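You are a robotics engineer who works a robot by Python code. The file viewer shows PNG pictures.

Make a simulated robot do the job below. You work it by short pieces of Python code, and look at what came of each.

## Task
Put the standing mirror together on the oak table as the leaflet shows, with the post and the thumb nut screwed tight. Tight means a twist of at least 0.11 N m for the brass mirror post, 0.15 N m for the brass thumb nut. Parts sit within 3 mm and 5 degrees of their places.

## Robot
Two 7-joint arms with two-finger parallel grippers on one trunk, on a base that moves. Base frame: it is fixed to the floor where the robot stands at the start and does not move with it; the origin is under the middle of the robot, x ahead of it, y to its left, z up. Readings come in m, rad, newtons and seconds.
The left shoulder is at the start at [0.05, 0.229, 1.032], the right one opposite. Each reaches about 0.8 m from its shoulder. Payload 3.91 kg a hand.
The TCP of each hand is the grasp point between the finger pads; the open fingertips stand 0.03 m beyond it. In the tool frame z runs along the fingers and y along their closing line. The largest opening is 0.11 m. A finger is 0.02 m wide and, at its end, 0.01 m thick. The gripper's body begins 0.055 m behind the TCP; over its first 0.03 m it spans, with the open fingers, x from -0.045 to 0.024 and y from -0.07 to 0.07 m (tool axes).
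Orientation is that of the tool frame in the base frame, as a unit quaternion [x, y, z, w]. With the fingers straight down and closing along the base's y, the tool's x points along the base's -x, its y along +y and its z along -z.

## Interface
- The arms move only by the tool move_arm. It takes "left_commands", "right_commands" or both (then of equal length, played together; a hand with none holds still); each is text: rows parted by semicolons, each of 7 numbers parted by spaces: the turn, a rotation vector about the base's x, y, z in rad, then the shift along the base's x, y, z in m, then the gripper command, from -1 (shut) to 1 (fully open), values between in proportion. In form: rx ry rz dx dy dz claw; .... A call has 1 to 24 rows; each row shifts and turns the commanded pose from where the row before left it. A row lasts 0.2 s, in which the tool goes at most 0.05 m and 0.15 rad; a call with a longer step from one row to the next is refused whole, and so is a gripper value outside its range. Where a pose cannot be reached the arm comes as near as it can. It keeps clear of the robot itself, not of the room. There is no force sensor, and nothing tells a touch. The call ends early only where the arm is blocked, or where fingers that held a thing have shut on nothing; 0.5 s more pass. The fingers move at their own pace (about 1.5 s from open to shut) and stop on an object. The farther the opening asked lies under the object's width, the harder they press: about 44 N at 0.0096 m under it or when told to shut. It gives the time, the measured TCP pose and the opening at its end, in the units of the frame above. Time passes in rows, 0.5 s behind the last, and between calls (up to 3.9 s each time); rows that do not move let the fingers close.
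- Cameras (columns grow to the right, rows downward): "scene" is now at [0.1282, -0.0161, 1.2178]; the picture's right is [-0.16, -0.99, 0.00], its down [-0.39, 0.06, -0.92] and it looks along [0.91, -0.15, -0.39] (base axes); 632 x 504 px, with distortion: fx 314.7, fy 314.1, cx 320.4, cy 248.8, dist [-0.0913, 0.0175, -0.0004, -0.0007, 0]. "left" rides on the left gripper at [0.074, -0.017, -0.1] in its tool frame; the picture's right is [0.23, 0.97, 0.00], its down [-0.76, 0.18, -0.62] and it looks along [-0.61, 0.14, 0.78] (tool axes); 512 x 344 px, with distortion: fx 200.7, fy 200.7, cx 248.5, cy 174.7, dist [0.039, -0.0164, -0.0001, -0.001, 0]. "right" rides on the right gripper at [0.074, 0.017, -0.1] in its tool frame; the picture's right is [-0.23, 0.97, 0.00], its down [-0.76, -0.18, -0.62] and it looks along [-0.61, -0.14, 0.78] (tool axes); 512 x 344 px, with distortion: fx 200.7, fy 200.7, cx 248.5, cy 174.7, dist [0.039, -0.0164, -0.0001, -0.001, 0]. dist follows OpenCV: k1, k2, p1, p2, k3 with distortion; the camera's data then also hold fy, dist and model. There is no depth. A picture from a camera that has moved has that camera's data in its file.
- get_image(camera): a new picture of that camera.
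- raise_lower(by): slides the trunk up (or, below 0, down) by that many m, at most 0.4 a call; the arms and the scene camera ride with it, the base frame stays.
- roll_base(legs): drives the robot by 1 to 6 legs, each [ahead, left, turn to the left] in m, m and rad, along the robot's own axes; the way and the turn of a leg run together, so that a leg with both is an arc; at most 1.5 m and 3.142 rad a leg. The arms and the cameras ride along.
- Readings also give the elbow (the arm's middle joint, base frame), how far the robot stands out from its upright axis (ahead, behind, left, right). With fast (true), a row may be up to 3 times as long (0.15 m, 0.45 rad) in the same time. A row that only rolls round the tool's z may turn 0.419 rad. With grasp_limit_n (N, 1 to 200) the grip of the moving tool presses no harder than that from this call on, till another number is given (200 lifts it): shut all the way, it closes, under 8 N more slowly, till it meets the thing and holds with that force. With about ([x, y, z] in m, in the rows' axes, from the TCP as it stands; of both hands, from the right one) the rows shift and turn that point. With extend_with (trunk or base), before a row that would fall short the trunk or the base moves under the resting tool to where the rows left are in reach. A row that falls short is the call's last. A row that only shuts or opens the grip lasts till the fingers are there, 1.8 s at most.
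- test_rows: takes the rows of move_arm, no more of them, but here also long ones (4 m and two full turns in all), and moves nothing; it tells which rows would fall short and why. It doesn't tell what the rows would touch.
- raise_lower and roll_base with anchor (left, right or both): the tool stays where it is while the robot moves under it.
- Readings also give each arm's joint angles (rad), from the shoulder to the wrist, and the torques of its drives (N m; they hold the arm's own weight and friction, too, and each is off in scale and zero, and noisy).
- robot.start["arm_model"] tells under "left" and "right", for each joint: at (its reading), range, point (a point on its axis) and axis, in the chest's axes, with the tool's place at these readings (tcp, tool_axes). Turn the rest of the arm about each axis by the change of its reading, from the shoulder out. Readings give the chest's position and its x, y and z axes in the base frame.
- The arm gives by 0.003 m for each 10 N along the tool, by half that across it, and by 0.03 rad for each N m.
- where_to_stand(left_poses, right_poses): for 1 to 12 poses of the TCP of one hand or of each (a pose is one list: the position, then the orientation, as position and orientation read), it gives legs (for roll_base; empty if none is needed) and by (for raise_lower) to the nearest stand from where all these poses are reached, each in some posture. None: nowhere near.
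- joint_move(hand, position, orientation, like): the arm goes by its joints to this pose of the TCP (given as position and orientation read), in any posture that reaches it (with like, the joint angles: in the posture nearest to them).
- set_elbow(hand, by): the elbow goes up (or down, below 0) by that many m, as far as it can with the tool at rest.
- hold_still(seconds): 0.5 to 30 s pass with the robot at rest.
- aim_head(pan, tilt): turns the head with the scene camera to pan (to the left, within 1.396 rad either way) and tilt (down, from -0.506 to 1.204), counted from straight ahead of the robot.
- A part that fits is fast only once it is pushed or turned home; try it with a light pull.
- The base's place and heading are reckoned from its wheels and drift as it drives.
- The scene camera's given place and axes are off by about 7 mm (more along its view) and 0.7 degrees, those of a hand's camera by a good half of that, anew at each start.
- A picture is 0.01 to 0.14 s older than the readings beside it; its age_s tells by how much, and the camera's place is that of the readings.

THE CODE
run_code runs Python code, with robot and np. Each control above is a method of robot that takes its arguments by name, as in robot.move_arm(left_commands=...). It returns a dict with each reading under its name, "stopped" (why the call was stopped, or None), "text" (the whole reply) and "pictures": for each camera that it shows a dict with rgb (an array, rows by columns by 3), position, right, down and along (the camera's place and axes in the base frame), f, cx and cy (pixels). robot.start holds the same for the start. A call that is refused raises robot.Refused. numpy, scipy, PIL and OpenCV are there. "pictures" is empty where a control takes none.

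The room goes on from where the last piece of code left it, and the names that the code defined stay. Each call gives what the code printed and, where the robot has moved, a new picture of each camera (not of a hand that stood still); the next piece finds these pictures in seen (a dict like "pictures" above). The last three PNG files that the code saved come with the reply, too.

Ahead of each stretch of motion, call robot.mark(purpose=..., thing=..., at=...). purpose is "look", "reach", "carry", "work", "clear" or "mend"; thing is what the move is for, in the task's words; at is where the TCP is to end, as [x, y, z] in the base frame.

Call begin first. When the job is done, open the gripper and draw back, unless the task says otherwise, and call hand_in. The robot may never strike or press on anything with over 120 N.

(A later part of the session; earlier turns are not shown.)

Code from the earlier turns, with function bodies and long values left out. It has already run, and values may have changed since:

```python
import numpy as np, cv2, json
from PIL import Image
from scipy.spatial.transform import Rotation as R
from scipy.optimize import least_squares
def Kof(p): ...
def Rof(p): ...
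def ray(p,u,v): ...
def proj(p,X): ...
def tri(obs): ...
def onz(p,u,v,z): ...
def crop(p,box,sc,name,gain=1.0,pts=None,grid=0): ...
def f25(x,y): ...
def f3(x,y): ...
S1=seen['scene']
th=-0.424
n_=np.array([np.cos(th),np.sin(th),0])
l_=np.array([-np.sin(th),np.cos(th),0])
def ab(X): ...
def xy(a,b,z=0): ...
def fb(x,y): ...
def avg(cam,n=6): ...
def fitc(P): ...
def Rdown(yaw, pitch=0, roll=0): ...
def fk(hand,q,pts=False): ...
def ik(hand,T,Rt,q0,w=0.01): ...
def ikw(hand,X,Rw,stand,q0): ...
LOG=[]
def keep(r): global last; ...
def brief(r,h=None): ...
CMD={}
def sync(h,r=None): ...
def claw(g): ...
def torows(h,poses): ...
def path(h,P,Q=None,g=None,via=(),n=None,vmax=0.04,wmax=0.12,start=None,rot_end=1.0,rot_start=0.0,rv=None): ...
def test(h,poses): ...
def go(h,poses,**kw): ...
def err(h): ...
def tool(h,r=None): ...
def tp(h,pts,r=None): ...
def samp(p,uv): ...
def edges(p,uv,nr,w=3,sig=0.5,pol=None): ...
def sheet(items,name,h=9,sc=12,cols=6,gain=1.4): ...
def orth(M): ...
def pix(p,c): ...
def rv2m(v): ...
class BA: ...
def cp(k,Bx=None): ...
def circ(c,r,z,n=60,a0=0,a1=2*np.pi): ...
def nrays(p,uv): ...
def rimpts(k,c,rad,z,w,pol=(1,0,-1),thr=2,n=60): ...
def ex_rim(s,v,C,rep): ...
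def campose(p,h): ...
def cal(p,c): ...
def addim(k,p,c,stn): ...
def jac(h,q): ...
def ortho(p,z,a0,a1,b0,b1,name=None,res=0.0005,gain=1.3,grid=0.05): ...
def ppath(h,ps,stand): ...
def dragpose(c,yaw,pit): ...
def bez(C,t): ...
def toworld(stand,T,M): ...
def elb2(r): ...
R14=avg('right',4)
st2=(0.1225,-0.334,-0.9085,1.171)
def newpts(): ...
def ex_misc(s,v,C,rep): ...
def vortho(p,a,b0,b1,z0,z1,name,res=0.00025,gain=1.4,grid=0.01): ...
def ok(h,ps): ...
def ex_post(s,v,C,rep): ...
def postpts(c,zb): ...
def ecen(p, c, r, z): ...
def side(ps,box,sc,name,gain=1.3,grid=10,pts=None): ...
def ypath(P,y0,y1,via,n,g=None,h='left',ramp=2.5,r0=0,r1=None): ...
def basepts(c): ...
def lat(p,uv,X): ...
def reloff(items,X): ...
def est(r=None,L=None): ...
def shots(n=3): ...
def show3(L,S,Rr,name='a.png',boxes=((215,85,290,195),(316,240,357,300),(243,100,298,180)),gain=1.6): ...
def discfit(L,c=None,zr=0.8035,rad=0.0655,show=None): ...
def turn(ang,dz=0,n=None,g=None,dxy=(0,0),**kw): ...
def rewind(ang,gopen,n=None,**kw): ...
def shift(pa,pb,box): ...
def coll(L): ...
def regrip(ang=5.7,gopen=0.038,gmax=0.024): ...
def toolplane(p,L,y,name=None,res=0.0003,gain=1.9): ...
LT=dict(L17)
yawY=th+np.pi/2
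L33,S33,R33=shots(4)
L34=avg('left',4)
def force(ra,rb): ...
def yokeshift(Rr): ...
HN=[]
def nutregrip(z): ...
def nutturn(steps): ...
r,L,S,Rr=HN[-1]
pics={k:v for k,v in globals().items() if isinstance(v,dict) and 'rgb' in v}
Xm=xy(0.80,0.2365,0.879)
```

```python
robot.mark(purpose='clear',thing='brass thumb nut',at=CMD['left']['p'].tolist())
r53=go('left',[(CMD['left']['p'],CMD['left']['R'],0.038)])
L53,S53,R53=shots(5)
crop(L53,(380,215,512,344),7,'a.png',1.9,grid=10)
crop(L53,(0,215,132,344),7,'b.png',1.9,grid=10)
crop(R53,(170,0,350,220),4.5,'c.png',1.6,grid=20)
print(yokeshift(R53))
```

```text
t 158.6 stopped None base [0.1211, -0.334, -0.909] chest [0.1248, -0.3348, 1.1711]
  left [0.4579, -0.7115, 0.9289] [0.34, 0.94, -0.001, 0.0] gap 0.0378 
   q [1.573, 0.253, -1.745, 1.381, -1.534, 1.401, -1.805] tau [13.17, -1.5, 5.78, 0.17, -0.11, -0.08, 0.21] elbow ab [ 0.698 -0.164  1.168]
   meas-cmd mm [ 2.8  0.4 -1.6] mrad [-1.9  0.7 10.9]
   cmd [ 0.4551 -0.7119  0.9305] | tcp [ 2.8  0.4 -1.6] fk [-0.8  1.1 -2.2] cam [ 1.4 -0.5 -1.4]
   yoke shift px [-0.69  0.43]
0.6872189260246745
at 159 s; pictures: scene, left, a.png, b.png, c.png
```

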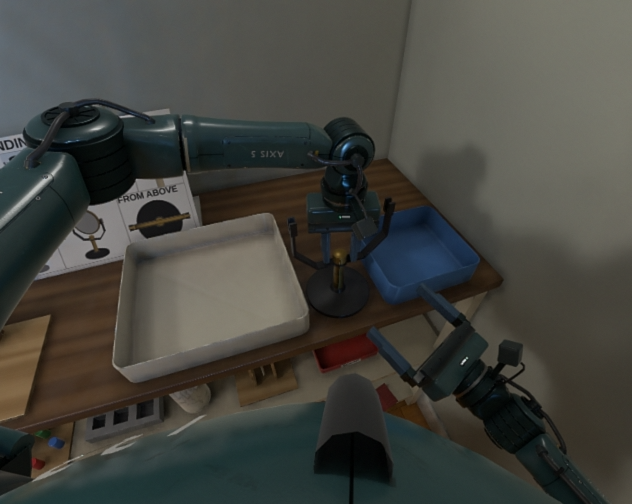

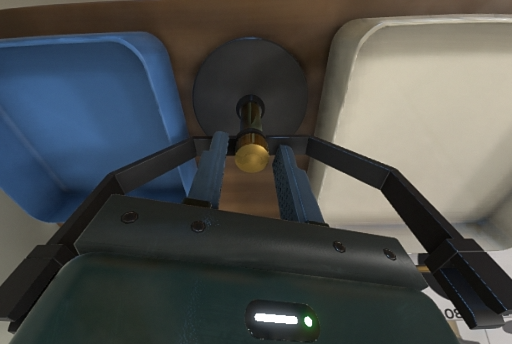

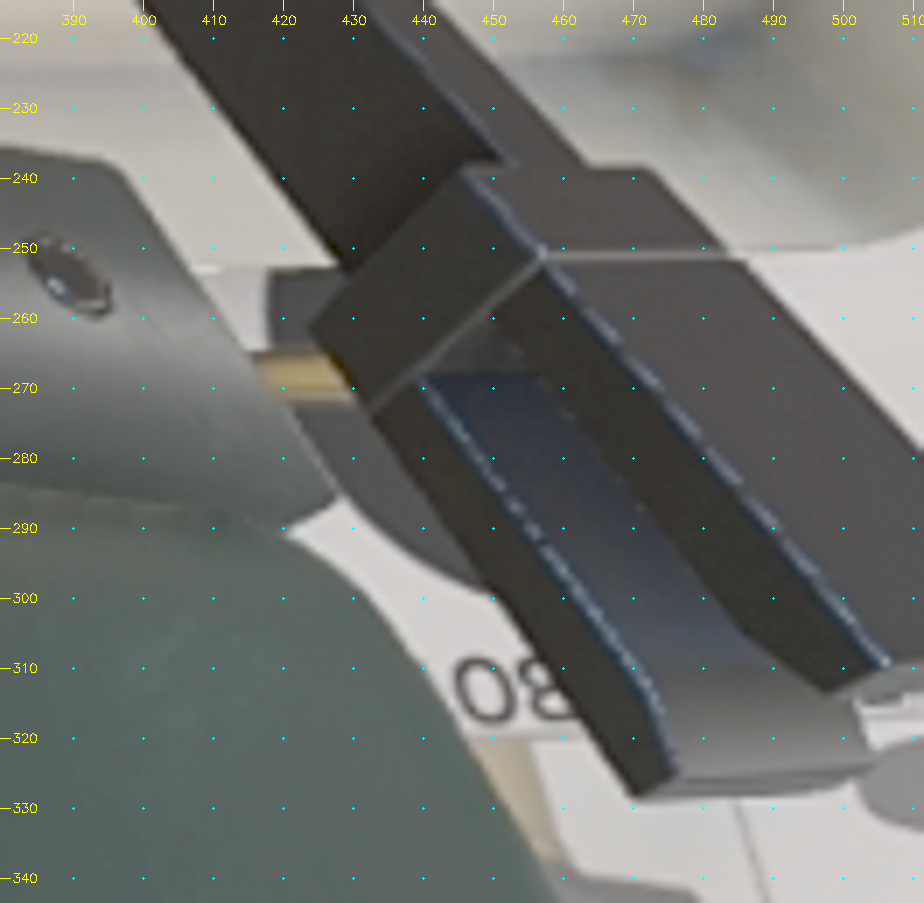

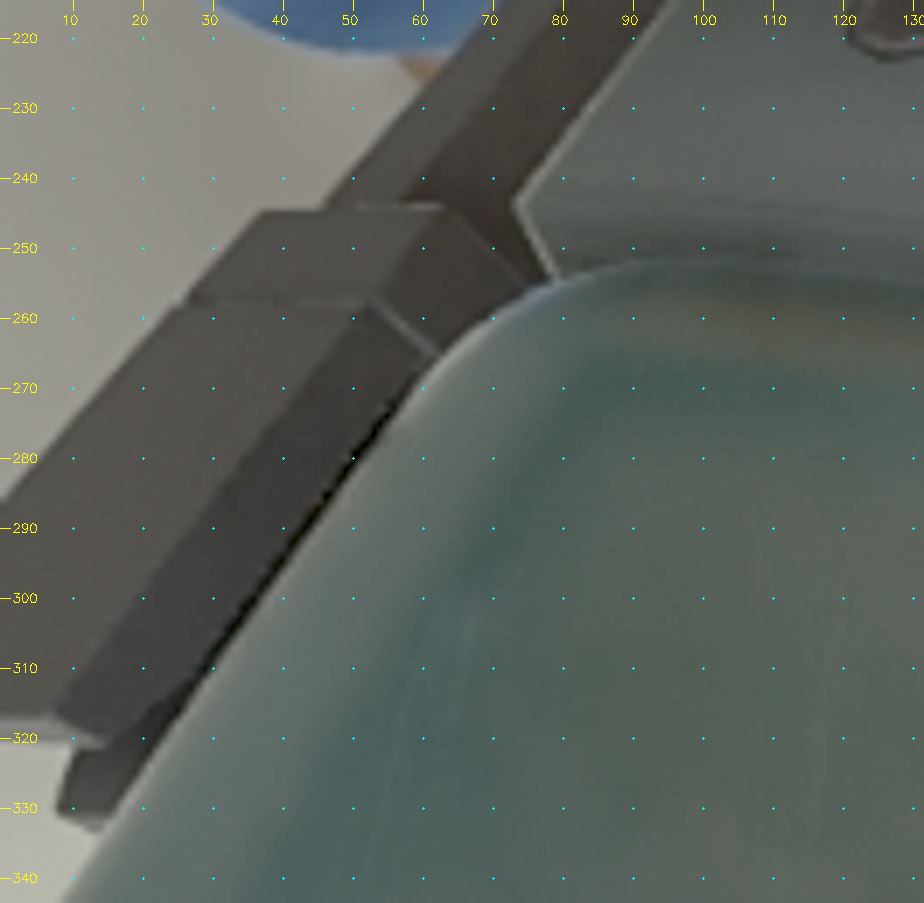

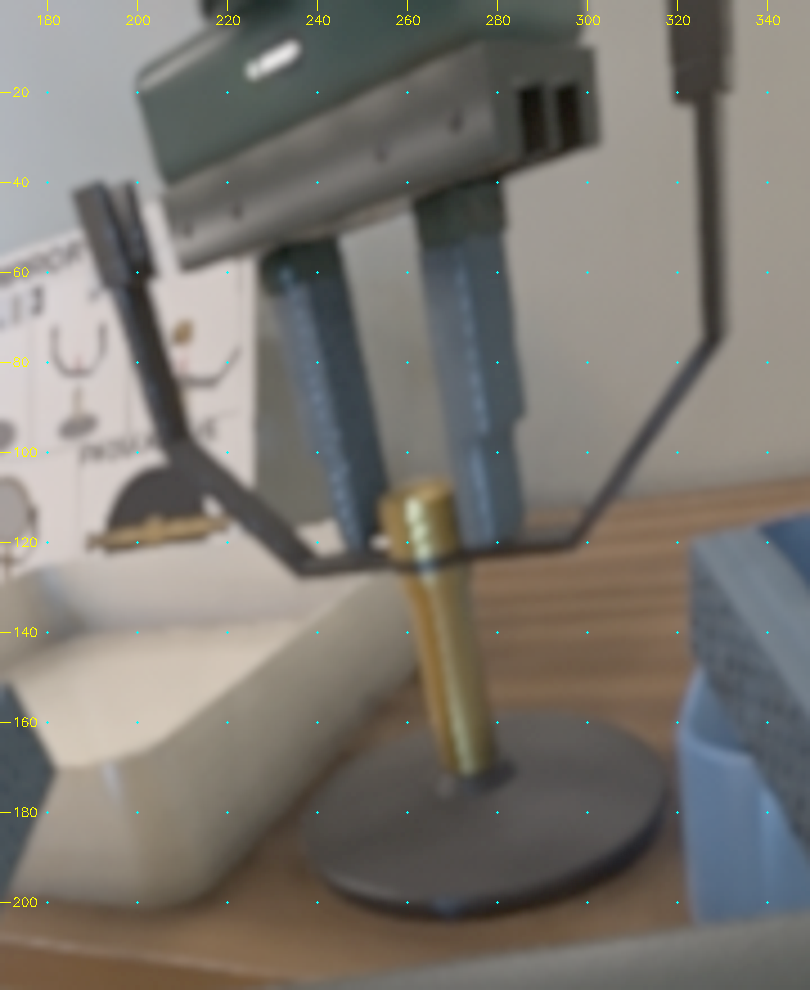

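```python
print({k:(np.round(v,4) if k!='rgb' and not isinstance(v,str) else None) for k,v in LT.items()})
print(discfit(L53))
pc,Rc_=campose(L53,'left'); print(pc,(Rc_*CMD['left']['R'].inv()).as_rotvec())
T,M=fk('left',last['left_joint angles']); Rch=orth(np.array(last['chest axes']).T); print((R.from_matrix(Rch@M)*CMD['left']['R'].inv()).as_rotvec())
for e in LOG[-30:]:
    if 'cmd' in e: print(e['time_s'], ((R.from_quat(e['left_orientation'])*e['cmd']['left']['R'].inv()).as_rotvec()*1000).round(1), ((np.array(e['left_position'])-e['cmd']['left']['p'])*1000).round(1), e['left_joint angles'][6], e['robot x, y, heading'])
```

```text
{'position': array([ 0.0792, -0.022 , -0.105 ]), 'right': array([ 0.2352,  0.9719, -0.005 ]), 'down': array([-0.7607,  0.1809, -0.6234]), 'along': array([-0.605 ,  0.1504,  0.7819]), 'f': np.float64(200.7), 'cx': np.float64(248.5), 'cy': np.float64(174.7), 'fy': np.float64(200.7), 'dist': array([ 0.039 , -0.0164, -0.0001, -0.001 ,  0.    ]), 'model': None, 'age_s': np.float64(0.049), 'rgb': None, '_R': array([[ 0.2352, -0.7607, -0.605 ],
       [ 0.9719,  0.1809,  0.1504],
       [-0.005 , -0.6234,  0.7819]])}
   disc: n 118 r 65.75 centre [ 0.4575 -0.7129]  tool-disc mm [ -0.76   0.36 124.72] => tcp z 0.9282
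[ 0.4575 -0.7129]
[ 0.4565 -0.7124  0.9291] [ 0.0004 -0.0002  0.0115]
[0.0009 0.0013 0.0099]
107.1 [ 1.1 -1.7  0.9] [-0.1 -0.1  0.2] 0.063 [0.1211, -0.334, -0.909]
108.1 [ 1.1 -1.7  0.9] [-0.   1.6 -0.4] 0.063 [0.1211, -0.334, -0.909]
113.3 [-1.9  7.   2.5] [ 1.   0.6 -1.7] 0.047 [0.1211, -0.334, -0.909]
114.6 [-1.3  8.9  2.5] [-0.4  0.3 -0.9] 0.061 [0.1211, -0.334, -0.909]
115.8 [-3.8  7.6  2.5] [-0.4  0.3 -1. ] 0.061 [0.1211, -0.334, -0.909]
116.8 [-1.3  8.9  2.5] [-0.4  0.5 -1. ] 0.054 [0.1211, -0.334, -0.909]
121.9 [-3.4  2.9  3.2] [0.2 0.7 0.1] 2.866 [0.1211, -0.334, -0.909]
123.0 [-6.1  3.9  3.2] [-0.2 -0.2  2.3] 2.864 [0.1211, -0.334, -0.909]
123.7 [-2.6  1.   5.8] [ 1.2  0.7 -0.3] 2.864 [0.1211, -0.334, -0.909]
124.4 [-4.5  0.2  5.8] [-0.4  1.7  0.4] 2.866 [0.1211, -0.334, -0.909]
124.8 [-4.5  0.2  5.8] [-0.4  1.7  2.7] 2.864 [0.1211, -0.334, -0.909]
126.8 [ 7.2 -0.2  8.9] [0.6 3.3 1.8] 0.017 [0.1211, -0.334, -0.909]
129.2 [-3.  -2.6  6.3] [1.  0.  2.8] -2.834 [0.1211, -0.334, -0.909]
129.9 [-3.  -2.6  6.3] [ 0.7  0.7 -0.6] -2.831 [0.1211, -0.334, -0.909]
134.3 [-0.8  1.8  5.8] [ 0.3  0.4 -0.4] 2.866 [0.1211, -0.334, -0.909]
136.4 [ 2.8 -0.6  1.6] [0.7 0.9 0.3] 0.014 [0.1211, -0.334, -0.909]
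138.4 [-5.6  0.5  2. ] [ 1.   0.5 -0.6] -2.834 [0.1211, -0.334, -0.909]
138.9 [-2.8  0.2  9.1] [ 0.8  0.7 -1.7] -2.827 [0.1211, -0.334, -0.909]
143.3 [1.  2.6 5.8] [ 1.   0.7 -1. ] 2.864 [0.1211, -0.334, -0.909]
144.6 [ 1.9 -0.6  8.1] [ 1.   0.8 -0.5] 1.443 [0.1211, -0.334, -0.909]
145.7 [0.  0.  4.4] [ 1.   0.9 -0.4] 0.017 [0.1211, -0.334, -0.909]
147.0 [-2.   0.3  4. ] [ 1.1  0.8 -0.4] -1.41 [0.1211, -0.334, -0.909]
148.1 [-1.3  1.5  6.3] [ 1.1  0.7 -0.4] -2.834 [0.1211, -0.334, -0.909]
148.9 [-2.8  0.2  6.3] [ 0.3  0.4 -2.7] -2.834 [0.1211, -0.334, -0.909]
153.2 [-0.2 -4.5  9.5] [ 0.6  0.5 -0.1] 2.871 [0.1211, -0.334, -0.909]
154.5 [-2.5 -1.3  3.7] [0.7 0.1 0.5] 1.438 [0.1211, -0.334, -0.909]
155.8 [ 0.   0.  11.6] [ 2.3  0.5 -1.5] 0.023 [0.1211, -0.334, -0.909]
157.1 [ 2.3  1.7 18.1] [ 2.5  0.5 -1.6] -1.4 [0.1211, -0.334, -0.909]
158.1 [-1.9  0.7 13.4] [ 2.7  0.3 -1.7] -1.805 [0.1211, -0.334, -0.909]
158.6 [-1.9  0.7 10.9] [ 2.8  0.4 -1.6] -1.805 [0.1211, -0.334, -0.909]
at 159 s; pictures: none, as the robot has not moved
```

```python
p53=cal(L53,'left')
# params: yaw, bi, bo, d (half depth), zb, zf, zt, s (half slot), st (half slot at top), zc, dx,dy
def ymodel(x):
    yw,bi,bo,d,zb,zf,zt,s,stp,zc,da,db=x
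    Lp=[(-d,bi,zb),(-d,bo,zb),(-d,bi,zf),(-d,bo,zf),(-d,bi,zt),(-stp,bi,zt),(-s,bi,zc),(s,bi,zc),(stp,bi,zt),(d,bi,zt),(s,bi,zf),(d,bi,zf),(d,bi,zb),(stp,bo,zt)]
    Rp=[(-d,-bi,zb),(-d,-bo,zb),(-d,-bi,zf),(-d,-bo,zf),(-d,-bi,zt),(-stp,-bi,zt),(stp,-bo,zt),(d,-bo,zt)]
    P=np.array(Lp+Rp); Rz=R.from_euler('z',th+yw).as_matrix()
    return P@Rz.T+np.r_[0.4573,-0.7128,0]+da*n_+db*l_
uvY=np.array([(445.8,238.8),(472.3,238.6),(456.8,251.2),(484.5,251.2),(506,309.7),(497.5,313.6),(486,305),(472.5,314),(476.7,325.3),(470.4,328.5),(439.5,268),(432.7,273.5),(423.7,261),(505,323.7),
 (63.2,244),(37,244.8),(52.5,257),(25.5,257.7),(7.2,316.6),(15,320.6),(7.7,330),(13.5,333.3)])
x0=np.array([0,.0775,.088,.0087,.987,.992,1.012,.0035,.006,1.008,0,0])
o=least_squares(lambda x:np.r_[(proj(p53,ymodel(x))-uvY).ravel(),x[10]/.0001,x[11]/.0005],x0,x_scale=1e-3)
print(o.x.round(5)); print(o.fun.round(1)); YK=o.x.copy()
for nm,p,c in (('R53',R53,'right'),('S53',S53,'scene')):
    print(nm,proj(cal(p,c),ymodel(YK)).round(1).tolist())
crop(R53,(170,20,220,80),14,'a.png',1.6,pts=proj(cal(R53,'right'),ymodel(YK)),grid=10)
crop(S53,(275,185,405,250),9,'b.png',1.8,pts=proj(cal(S53,'scene'),ymodel(YK)),grid=10)
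```

```text
[-0.0177  0.0788  0.0896  0.0088  0.9852  0.9909  1.0112  0.0037  0.0053  1.008   0.     -0.    ]
[ 0.1  0.1 -0.  -0.   0.3  0.6  0.1  0.1 -0.3 -0.1  0.4  0.3  0.4  0.3  0.1 -0.7 -0.  -0.3 -0.  -0.3 -0.5 -0.3 -0.3  0.  -0.1  0.1 -0.3 -0.5  0.2  0.2  0.1
 -0.2  0.5  0.2 -0.1 -0.1 -0.2  0.1 -0.2  0.  -0.6  0.3  0.4  0.1  0.  -0. ]
R53 [[196.9, 62.7], [190.9, 64.5], [195.4, 57.8], [189.4, 59.8], [189.8, 39.7], [191.6, 39.7], [193.3, 42.6], [196.8, 42.6], [196.7, 39.7], [198.4, 39.7], [201.1, 57.2], [203.4, 57.0], [204.7, 61.6], [190.8, 42.0], [319.5, 22.4], [331.6, 18.4], [319.1, 15.0], [331.4, 10.7], [317.7, -12.7], [318.4, -12.0], [332.6, -14.8], [333.1, -14.1]]
S53 [[295.8, 234.8], [289.1, 236.2], [295.6, 232.0], [288.8, 233.5], [294.9, 222.1], [294.3, 220.6], [294.1, 221.6], [292.9, 218.6], [292.5, 216.4], [292.0, 215.0], [293.6, 227.0], [292.8, 224.9], [293.0, 227.6], [285.6, 217.8], [387.2, 215.1], [392.9, 213.9], [387.7, 212.4], [393.5, 211.2], [389.6, 202.6], [388.6, 201.4], [391.5, 196.5], [390.5, 195.3]]
at 159 s; pictures: a.png, b.png
```

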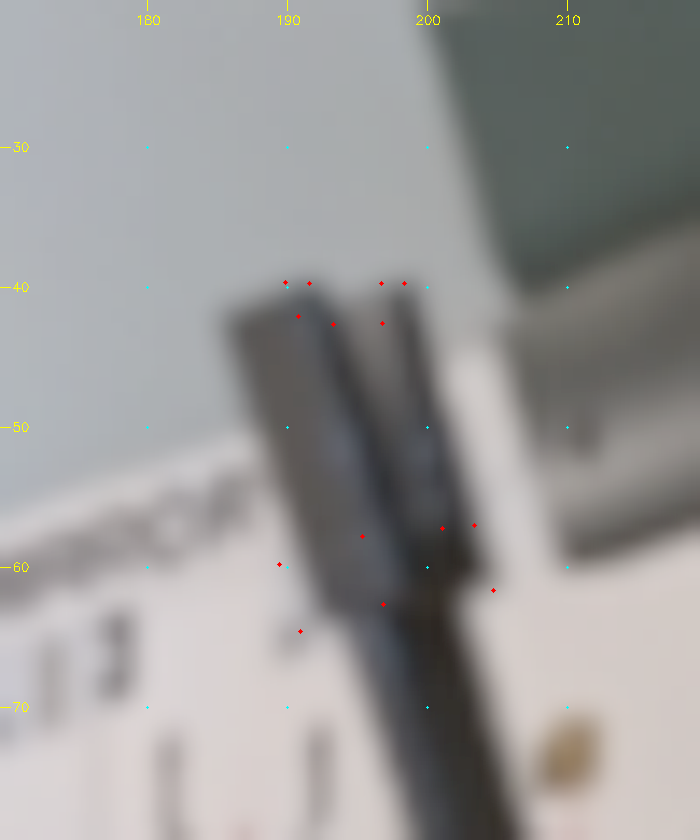

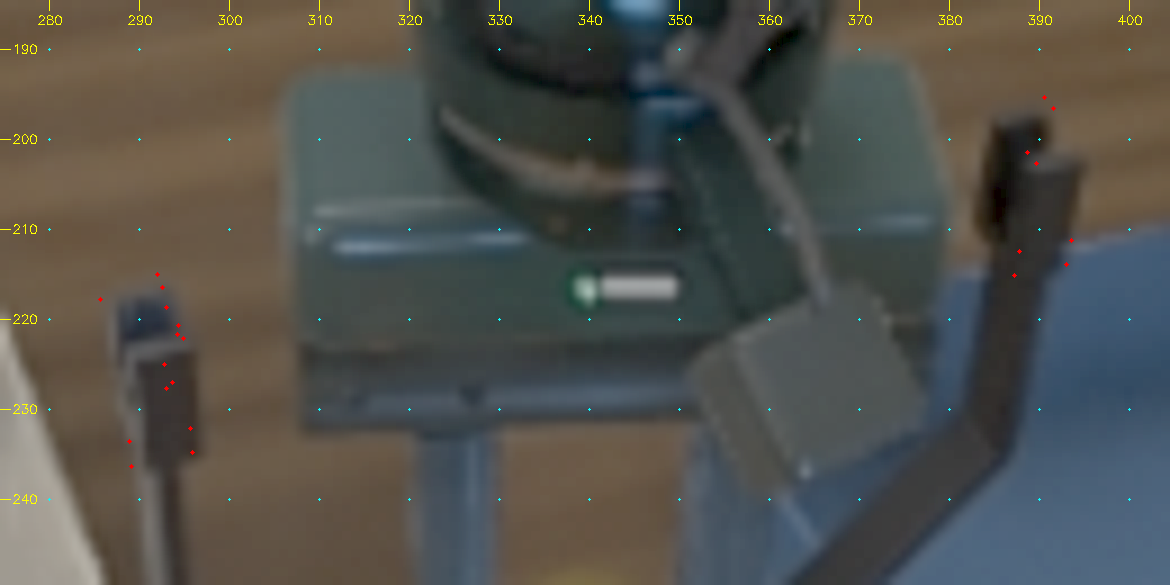

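```python
P0=CMD['left']['p']; y0=np.arctan2(-CMD['left']['R'].as_matrix()[1,0],-CMD['left']['R'].as_matrix()[0,0]); print(y0)
yawM=yawY-0.019
Ph=xy(0.80,0.2275,1.003)
ps=ypath(Ph,y0,yawM,[np.r_[P0[:2],1.08],np.r_[P0[:2],1.13],np.r_[P0[:2],1.12],xy(0.76,0.0,1.09),xy(0.80,0.2275,1.08)],24,g=0.038,r0=4,r1=23)
ok('left',ps); ppath('left',ps,st2)
```

```text
-0.7049999999999992
every row is in reach
rows 24 max step 0.0435 0.105
[ 0.708 -0.462  0.939] [ 1.59  0.25 -1.74  1.38 -1.52  1.42 -1.82] 0.0 0.0 [ 0.697 -0.164  1.174]
[ 0.708 -0.462  0.955] [ 1.62  0.26 -1.72  1.38 -1.5   1.44 -1.82] 0.0 0.0 [ 0.698 -0.163  1.182]
[ 0.708 -0.462  0.98 ] [ 1.65  0.26 -1.7   1.39 -1.47  1.48 -1.82] 0.0 0.0 [ 0.697 -0.162  1.194]
[ 0.708 -0.461  1.013] [ 1.71  0.27 -1.67  1.39 -1.43  1.54 -1.83] 0.0 0.0 [ 0.696 -0.16   1.21 ]
[ 0.708 -0.455  1.053] [ 1.77  0.28 -1.63  1.39 -1.38  1.6  -1.79] 0.0 0.0 [ 0.694 -0.155  1.23 ]
[ 0.712 -0.428  1.086] [ 1.83  0.36 -1.61  1.45 -1.34  1.65 -1.71] 0.0 0.0 [ 0.696 -0.129  1.246]
[ 0.717 -0.387  1.098] [ 1.86  0.49 -1.6   1.57 -1.31  1.68 -1.61] 0.0 0.0 [ 0.7   -0.089  1.252]
[ 0.722 -0.344  1.103] [ 1.88  0.62 -1.6   1.68 -1.3   1.69 -1.53] 0.0 0.0 [ 0.699 -0.047  1.251]
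[ 0.727 -0.301  1.103] [ 1.9   0.75 -1.61  1.78 -1.3   1.71 -1.46] 0.0 0.0 [ 0.693 -0.005  1.248]
[ 0.733 -0.257  1.102] [ 1.92  0.89 -1.62  1.85 -1.3   1.72 -1.41] 0.0 0.0 [0.682 0.035 1.241]
[ 0.738 -0.214  1.101] [ 1.93  1.02 -1.62  1.91 -1.31  1.75 -1.38] 0.0 0.0 [0.667 0.072 1.233]
[ 0.744 -0.171  1.098] [ 1.94  1.15 -1.63  1.95 -1.32  1.77 -1.36] 0.0 0.0 [0.647 0.106 1.222]
[ 0.749 -0.128  1.095] [ 1.95  1.28 -1.63  1.97 -1.35  1.81 -1.36] 0.0 0.0 [0.625 0.136 1.21 ]
[ 0.755 -0.085  1.091] [ 1.96  1.39 -1.64  1.97 -1.38  1.84 -1.37] 0.0 0.0 [0.602 0.16  1.198]
[ 0.761 -0.042  1.087] [ 1.97  1.5  -1.64  1.94 -1.42  1.87 -1.4 ] 0.0 0.0 [0.578 0.179 1.186]
[0.767 0.001 1.082] [ 1.97  1.59 -1.63  1.9  -1.47  1.89 -1.43] 0.0 0.0 [0.557 0.194 1.175]
[0.773 0.044 1.076] [ 1.97  1.66 -1.63  1.84 -1.52  1.9  -1.47] 0.0 0.0 [0.538 0.204 1.167]
[0.779 0.086 1.069] [ 1.96  1.72 -1.63  1.75 -1.57  1.91 -1.51] 0.0 0.0 [0.523 0.21  1.16 ]
[0.785 0.128 1.061] [ 1.95  1.76 -1.63  1.65 -1.62  1.9  -1.55] 0.0 0.0 [0.513 0.214 1.156]
[0.791 0.168 1.051] [ 1.94  1.78 -1.63  1.54 -1.66  1.87 -1.58] 0.0 0.0 [0.507 0.216 1.154]
[0.795 0.198 1.039] [ 1.93  1.79 -1.65  1.45 -1.68  1.83 -1.58] 0.0 0.0 [0.505 0.217 1.153]
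[0.798 0.218 1.025] [ 1.92  1.79 -1.68  1.38 -1.69  1.79 -1.57] 0.0 0.0 [0.504 0.217 1.153]
[0.8   0.226 1.011] [ 1.91  1.79 -1.71  1.35 -1.69  1.74 -1.55] 0.0 0.0 [0.503 0.218 1.152]
[0.8   0.228 1.003] [ 1.91  1.79 -1.73  1.35 -1.68  1.72 -1.56] 0.0 0.0 [0.502 0.218 1.152]
at 159 s; pictures: scene
```

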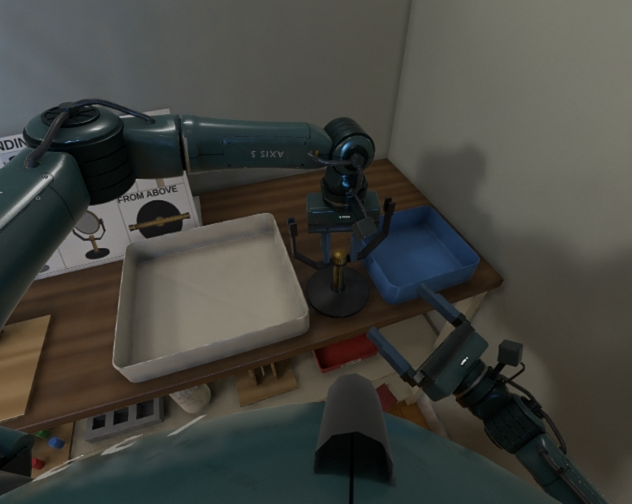

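```python
robot.mark(purpose='reach',thing='mirror',at=xy(0.80,0.2275,0.95).tolist())
r54=go('left',ps)
L54,S54,R54=shots(5)
crop(L54,(130,0,380,220),4.5,'a.png',1.3,grid=20)
show3(L54,S54,R54,'b.png',boxes=((215,85,290,195),(275,185,405,325),(175,0,345,210)))
```

```text
t 163.9 stopped None base [0.1211, -0.334, -0.909] chest [0.1241, -0.336, 1.1739]
  left [0.8246, -0.1219, 1.0002] [-0.539, 0.843, 0.001, -0.002] gap 0.0378 
   q [1.874, 1.794, -1.723, 1.344, -1.667, 1.7, -1.548] tau [1.54, -5.08, 5.62, 1.41, -0.14, -0.07, 0.28] elbow ab [0.504 0.218 1.154]
   meas-cmd mm [ 1.8 -0.1 -2.8] mrad [-0.4  4.4 10. ]
   cmd [ 0.8228 -0.1218  1.003 ] | tcp [ 1.8 -0.1 -2.8] fk [ 0.2  0.8 -1.2] cam [ 3.4  0.5 -2.4]
at 164 s; pictures: scene, left, a.png, b.png
```

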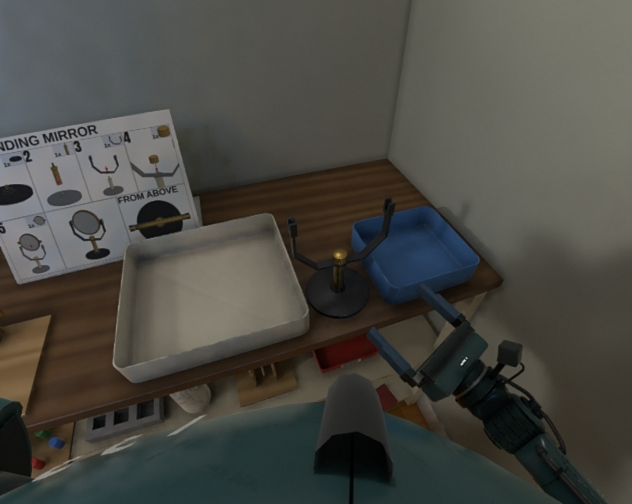

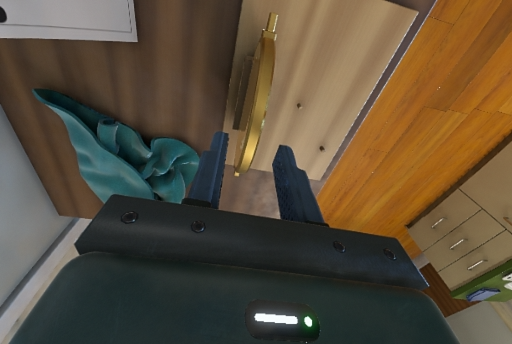

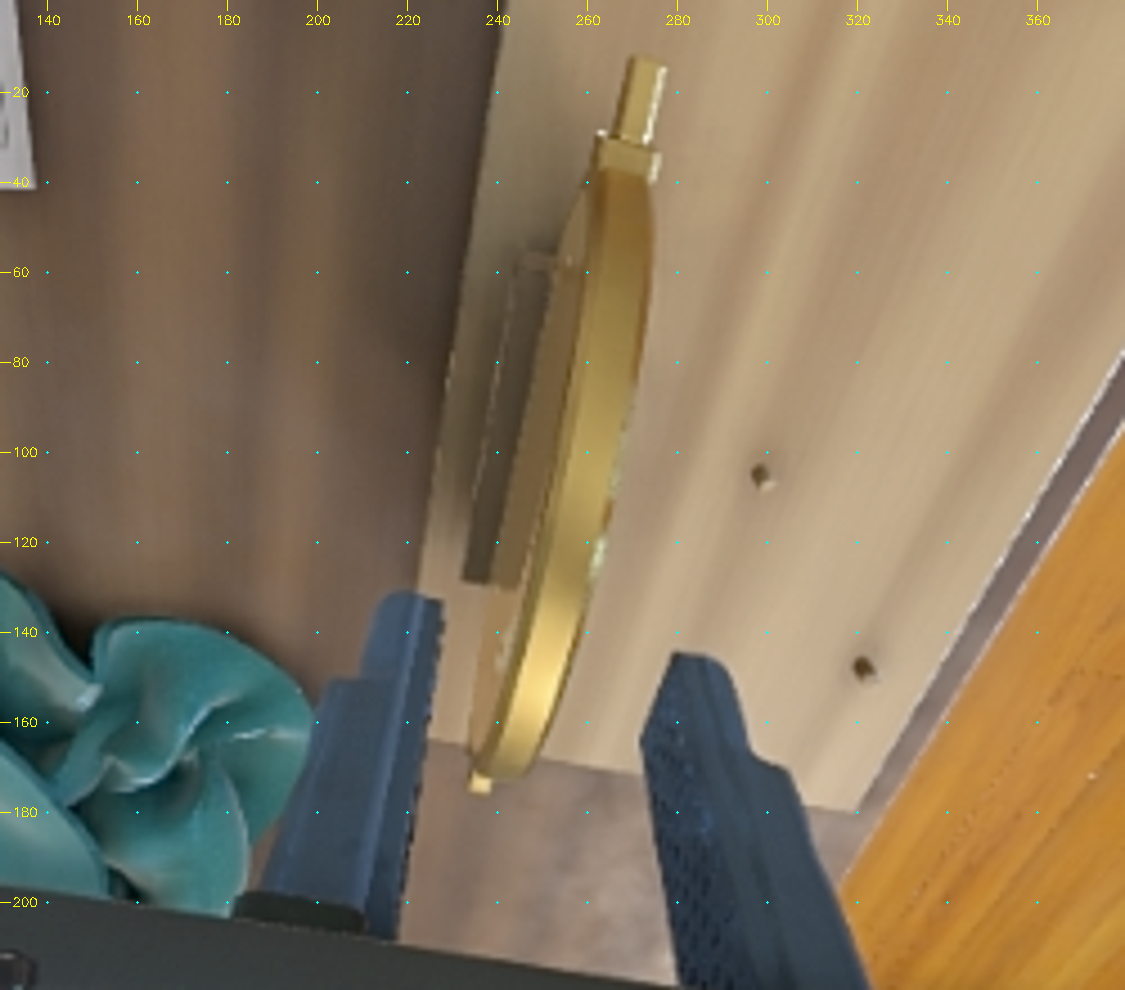

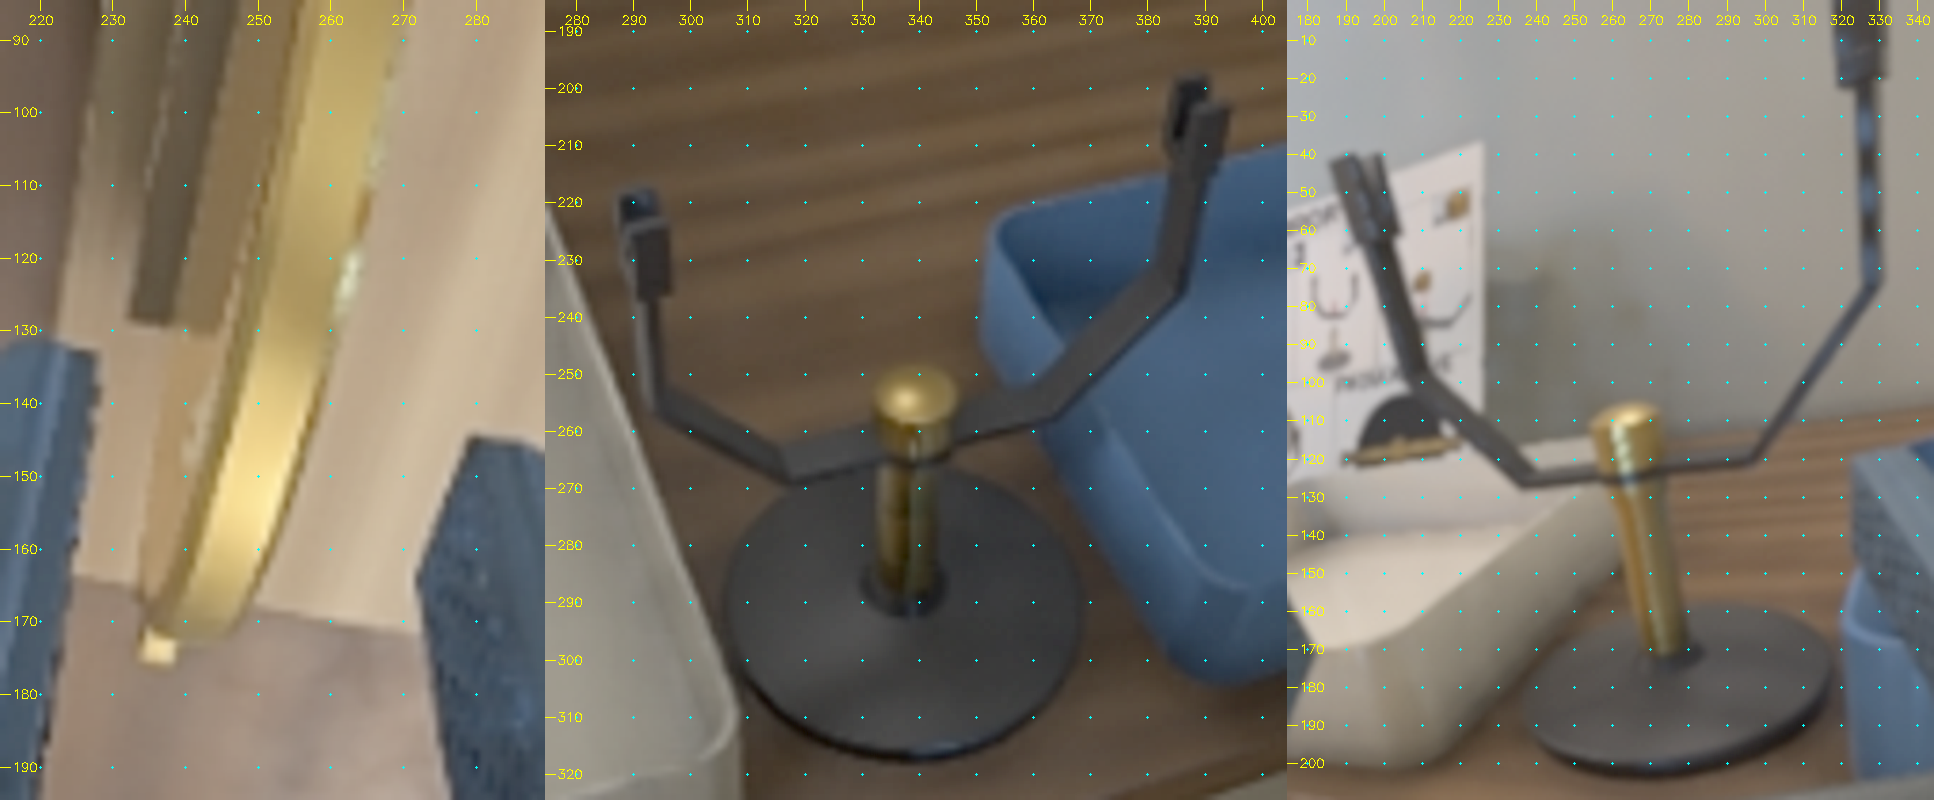

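```python
crop(L54,(250,0,295,50),18,'a.png',1.0,grid=5)
crop(L54,(222,150,262,185),18,'b.png',1.0,grid=5)
crop(L33,(150,125,190,165),18,'c.png',1.0,grid=5)
p54=cal(L54,'left')
for z in (0.876,0.879):
    print(z,[ab(onz(p54,u,v,z+dz)).round(4) for u,v,dz in ((273.3,13,0),(269.5,31,0),(236,175.7,0.003))])
print(ab(campose(L54,'left')[0]),ab(p54['position']),(campose(L54,'left')[1]*CMD['left']['R'].inv()).as_rotvec())
```

```text
0.876 [array([0.8011, 0.1455, 0.876 ]), array([0.8006, 0.1585, 0.876 ]), array([0.799 , 0.3314, 0.879 ])]
0.879 [array([0.8014, 0.1456, 0.879 ]), array([0.8009, 0.1584, 0.879 ]), array([0.7993, 0.329 , 0.882 ])]
[0.8028 0.2294 1.0006] [0.8244 0.1501 1.1056] [0.0004 0.003  0.0103]
at 164 s; pictures: a.png, b.png, c.png
```

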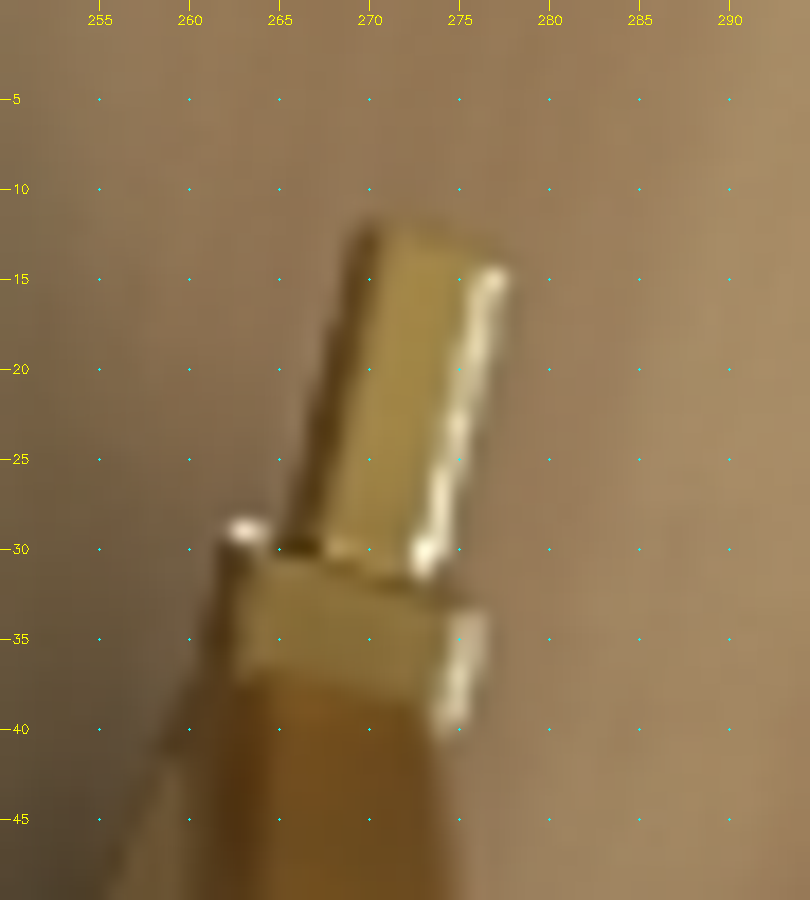

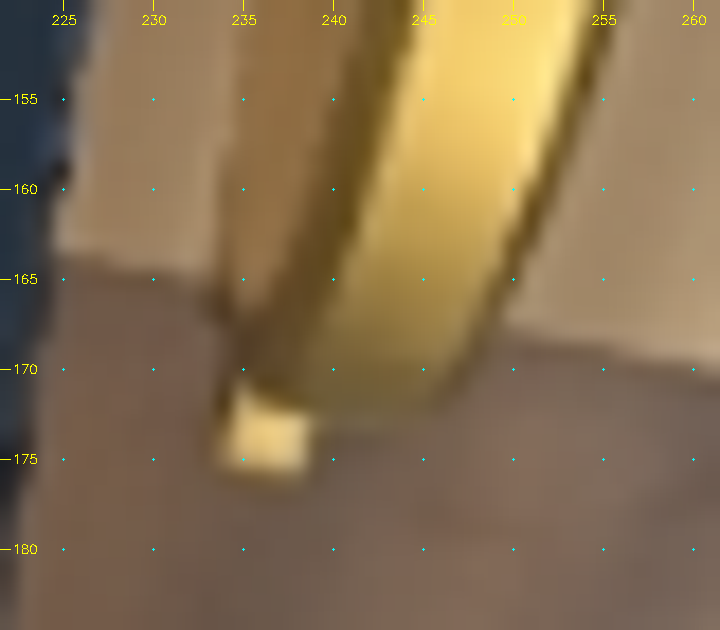

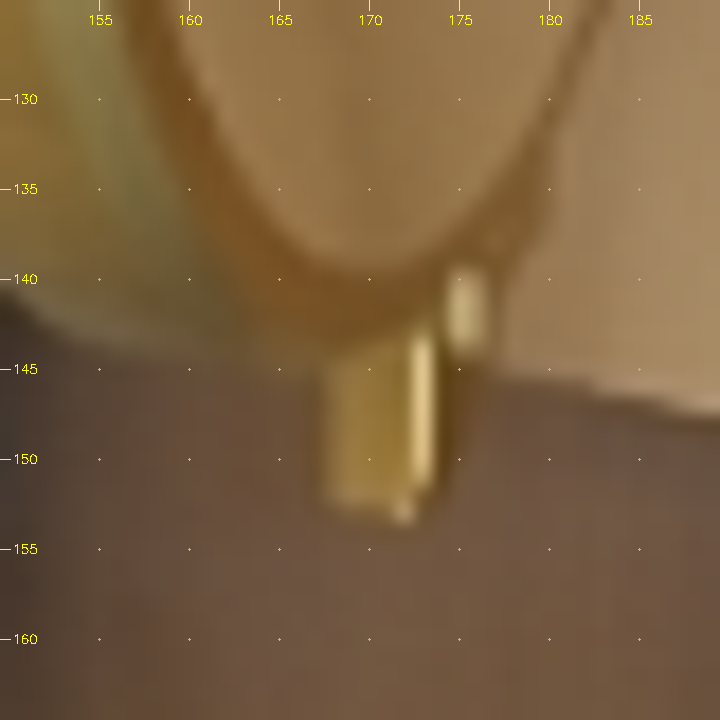

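```python
def mpts(x,side,phis):
    a,b,z,yw,ln,r,t=x
    P=np.c_[np.full(len(phis),side*t),r*np.sin(phis),r*np.cos(phis)]
    return (R.from_euler('z',th+yw)*R.from_euler('y',ln)).apply(P)+xy(a,b,z)
xm=np.array([0.8005,0.237,0.879,0.009,0,0.072,0.006])
ph=np.linspace(-1.45,0.6,40)
pts=np.vstack([proj(p54,mpts(xm,s,ph)) for s in(-1,1)])
crop(L54,(215,0,295,185),6,'a.png',1.0,pts=pts,grid=10)
p33=cal(L33,'left'); ph2=np.linspace(-3.14,3.14,120)
crop(L33,(110,0,220,170),6,'b.png',1.0,pts=np.vstack([proj(p33,mpts(xm,s,ph2)) for s in(-1,1)]),grid=10)
side(['a.png','b.png'],'c.png') if False else Image.fromarray(np.hstack([np.array(Image.open('a.png'))[:1020],np.array(Image.open('b.png'))[:1020]])).save('c.png')
import os; os.remove('a.png'); os.remove('b.png')
```

```text
at 164 s; pictures: c.png
```

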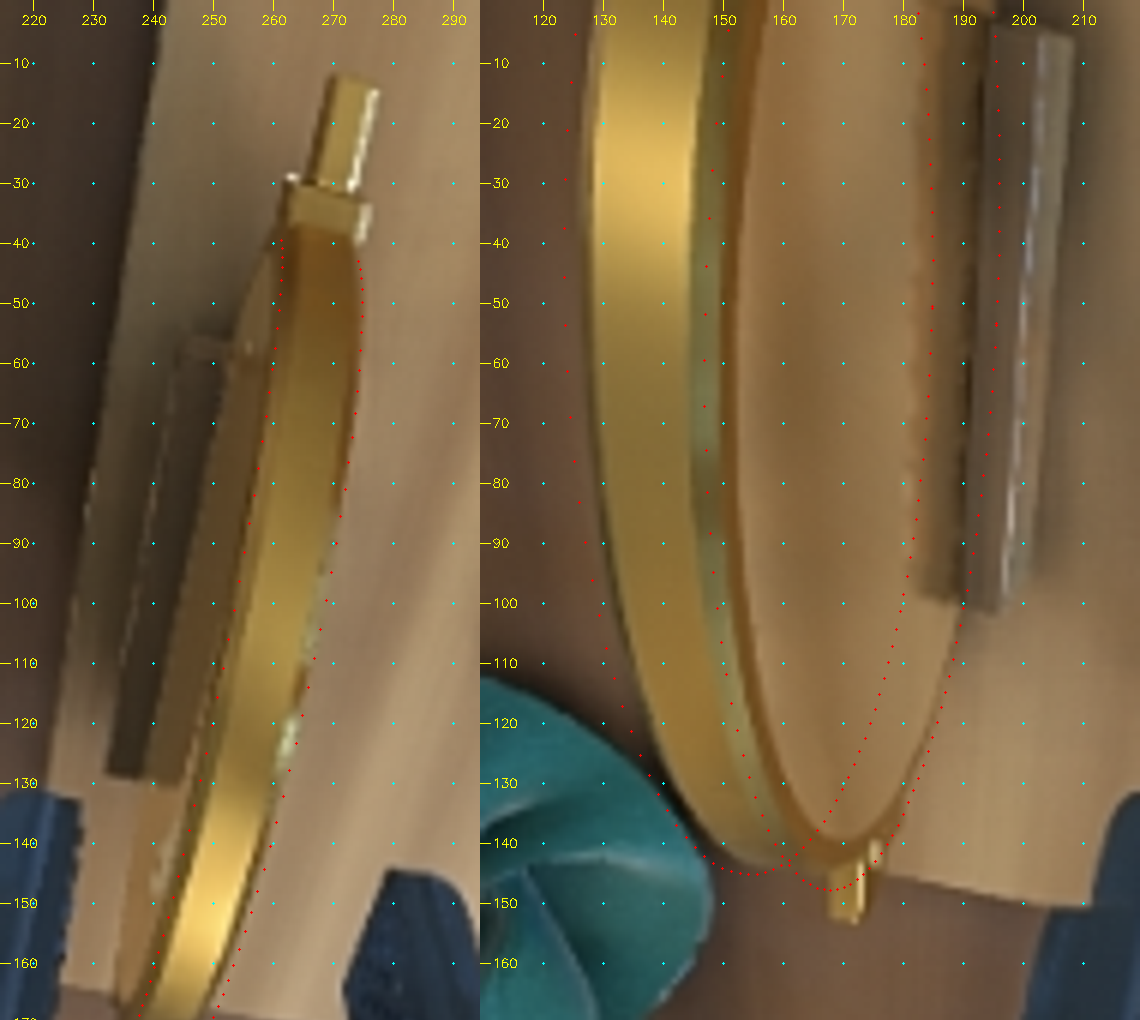

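```python
P0=CMD['left']['p']; Pg=P0-0.002*n_+0.0066*l_+np.array([0,0,-0.0515])
yawG=yawM+0.018
ps=ypath(Pg,yawM,yawG,[np.r_[Pg[:2],P0[2]-0.02]],7,g=0.028)
ps+=[(ps[-1][0],ps[-1][1],0.0)]
if ok('left',ps):
    robot.mark(purpose='reach',thing='mirror',at=Pg.tolist())
    r55=go('left',ps,grasp_limit_n=33)
    L55,S55,R55=shots(4)
    crop(L55,(190,0,340,200),5,'a.png',1.2,grid=10)
    print(ab(campose(L55,'left')[0]))
```

```text
every row is in reach
rows 8 max step 0.0086 0.003
t 166.6 stopped None base [0.1211, -0.334, -0.909] chest [0.1241, -0.3355, 1.1705]
  left [0.8246, -0.1138, 0.9497] [-0.545, 0.838, 0.001, -0.001] gap 0.012 
   q [1.847, 1.81, -1.859, 1.333, -1.628, 1.538, -1.548] tau [1.33, -4.4, 5.38, 0.71, -0.08, 0.08, 0.29] elbow ab [0.499 0.223 1.148]
   meas-cmd mm [ 1.   1.1 -1.8] mrad [0.6 2.8 7.5]
   cmd [ 0.8236 -0.1149  0.9515] | tcp [ 1.   1.1 -1.8] fk [-0.5  0.7 -2.8] cam [ 1.4  0.7 -1.7]
[0.7989 0.2353 0.9498]
at 167 s; pictures: scene, left, a.png
```

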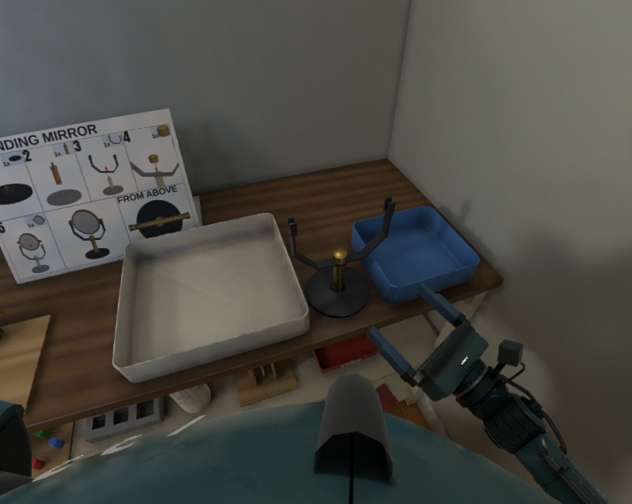

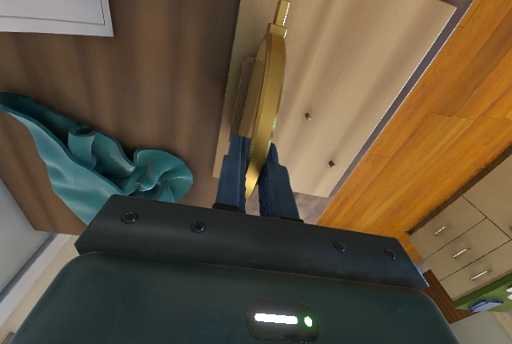

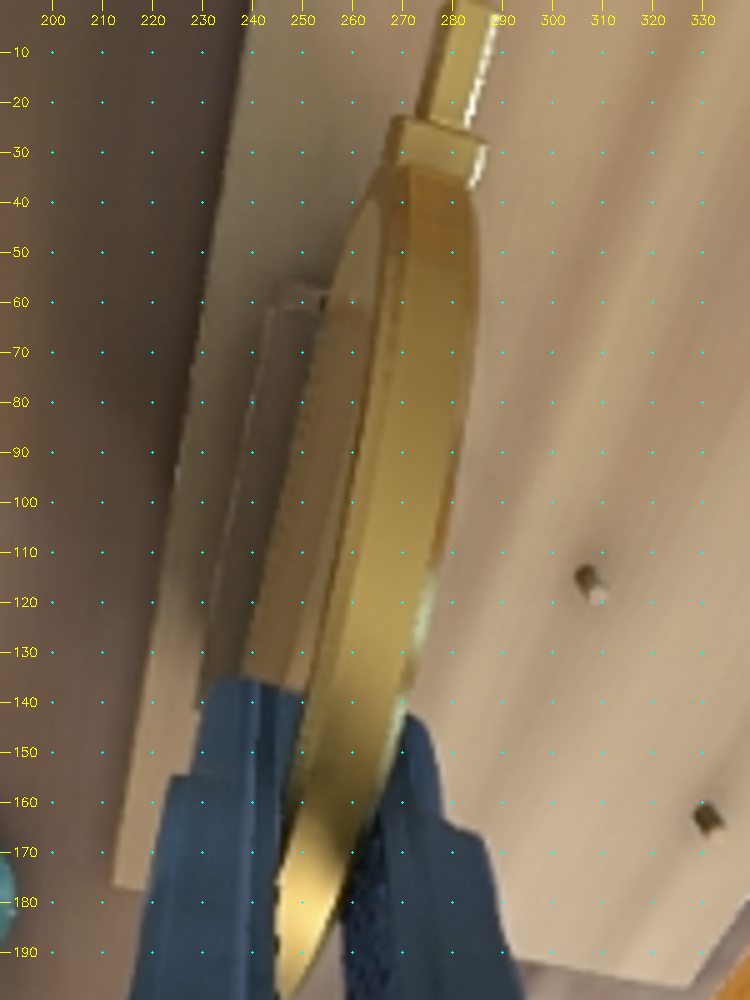

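```python
site=np.array([0.4565,-0.7128]); 
robot.mark(purpose='carry',thing='mirror',at=[site[0],site[1],1.067])
ps=path('left',CMD['left']['p']+np.array([0,0,0.055]),n=5)
r56=go('left',ps)
L56=avg('left',4); est(None,L56); force(r55,r56)
crop(L56,(190,0,340,200),5,'a.png',1.2,grid=10)
print(shift(L55,L56,(268,10,290,40)))
```

```text
t 167.9 stopped None base [0.1211, -0.334, -0.909] chest [0.1242, -0.3355, 1.1705]
  left [0.8234, -0.1139, 1.005] [-0.547, 0.837, 0.001, 0.0] gap 0.0117 
   q [1.854, 1.801, -1.686, 1.333, -1.67, 1.714, -1.55] tau [2.08, -5.79, 6.15, 0.72, -0.16, 0.07, 0.31] elbow ab [0.504 0.218 1.156]
   meas-cmd mm [-0.2  1.  -1.5] mrad [ 1.7  1.1 11.9]
   cmd [ 0.8236 -0.1149  1.0065] | tcp [-0.2  1.  -1.5] fk [-0.5  1.4 -2.5] cam [ 1.2  0.8 -1.1]
force on tool [-0.3 -0.  -3.5] +- [0.4 0.4 1.2] res [-0.   1.8  0.7  0.2  0.5 -0.4 -0.3]
[ 0.0555 -0.026 ]
at 168 s; pictures: scene, left, a.png
```

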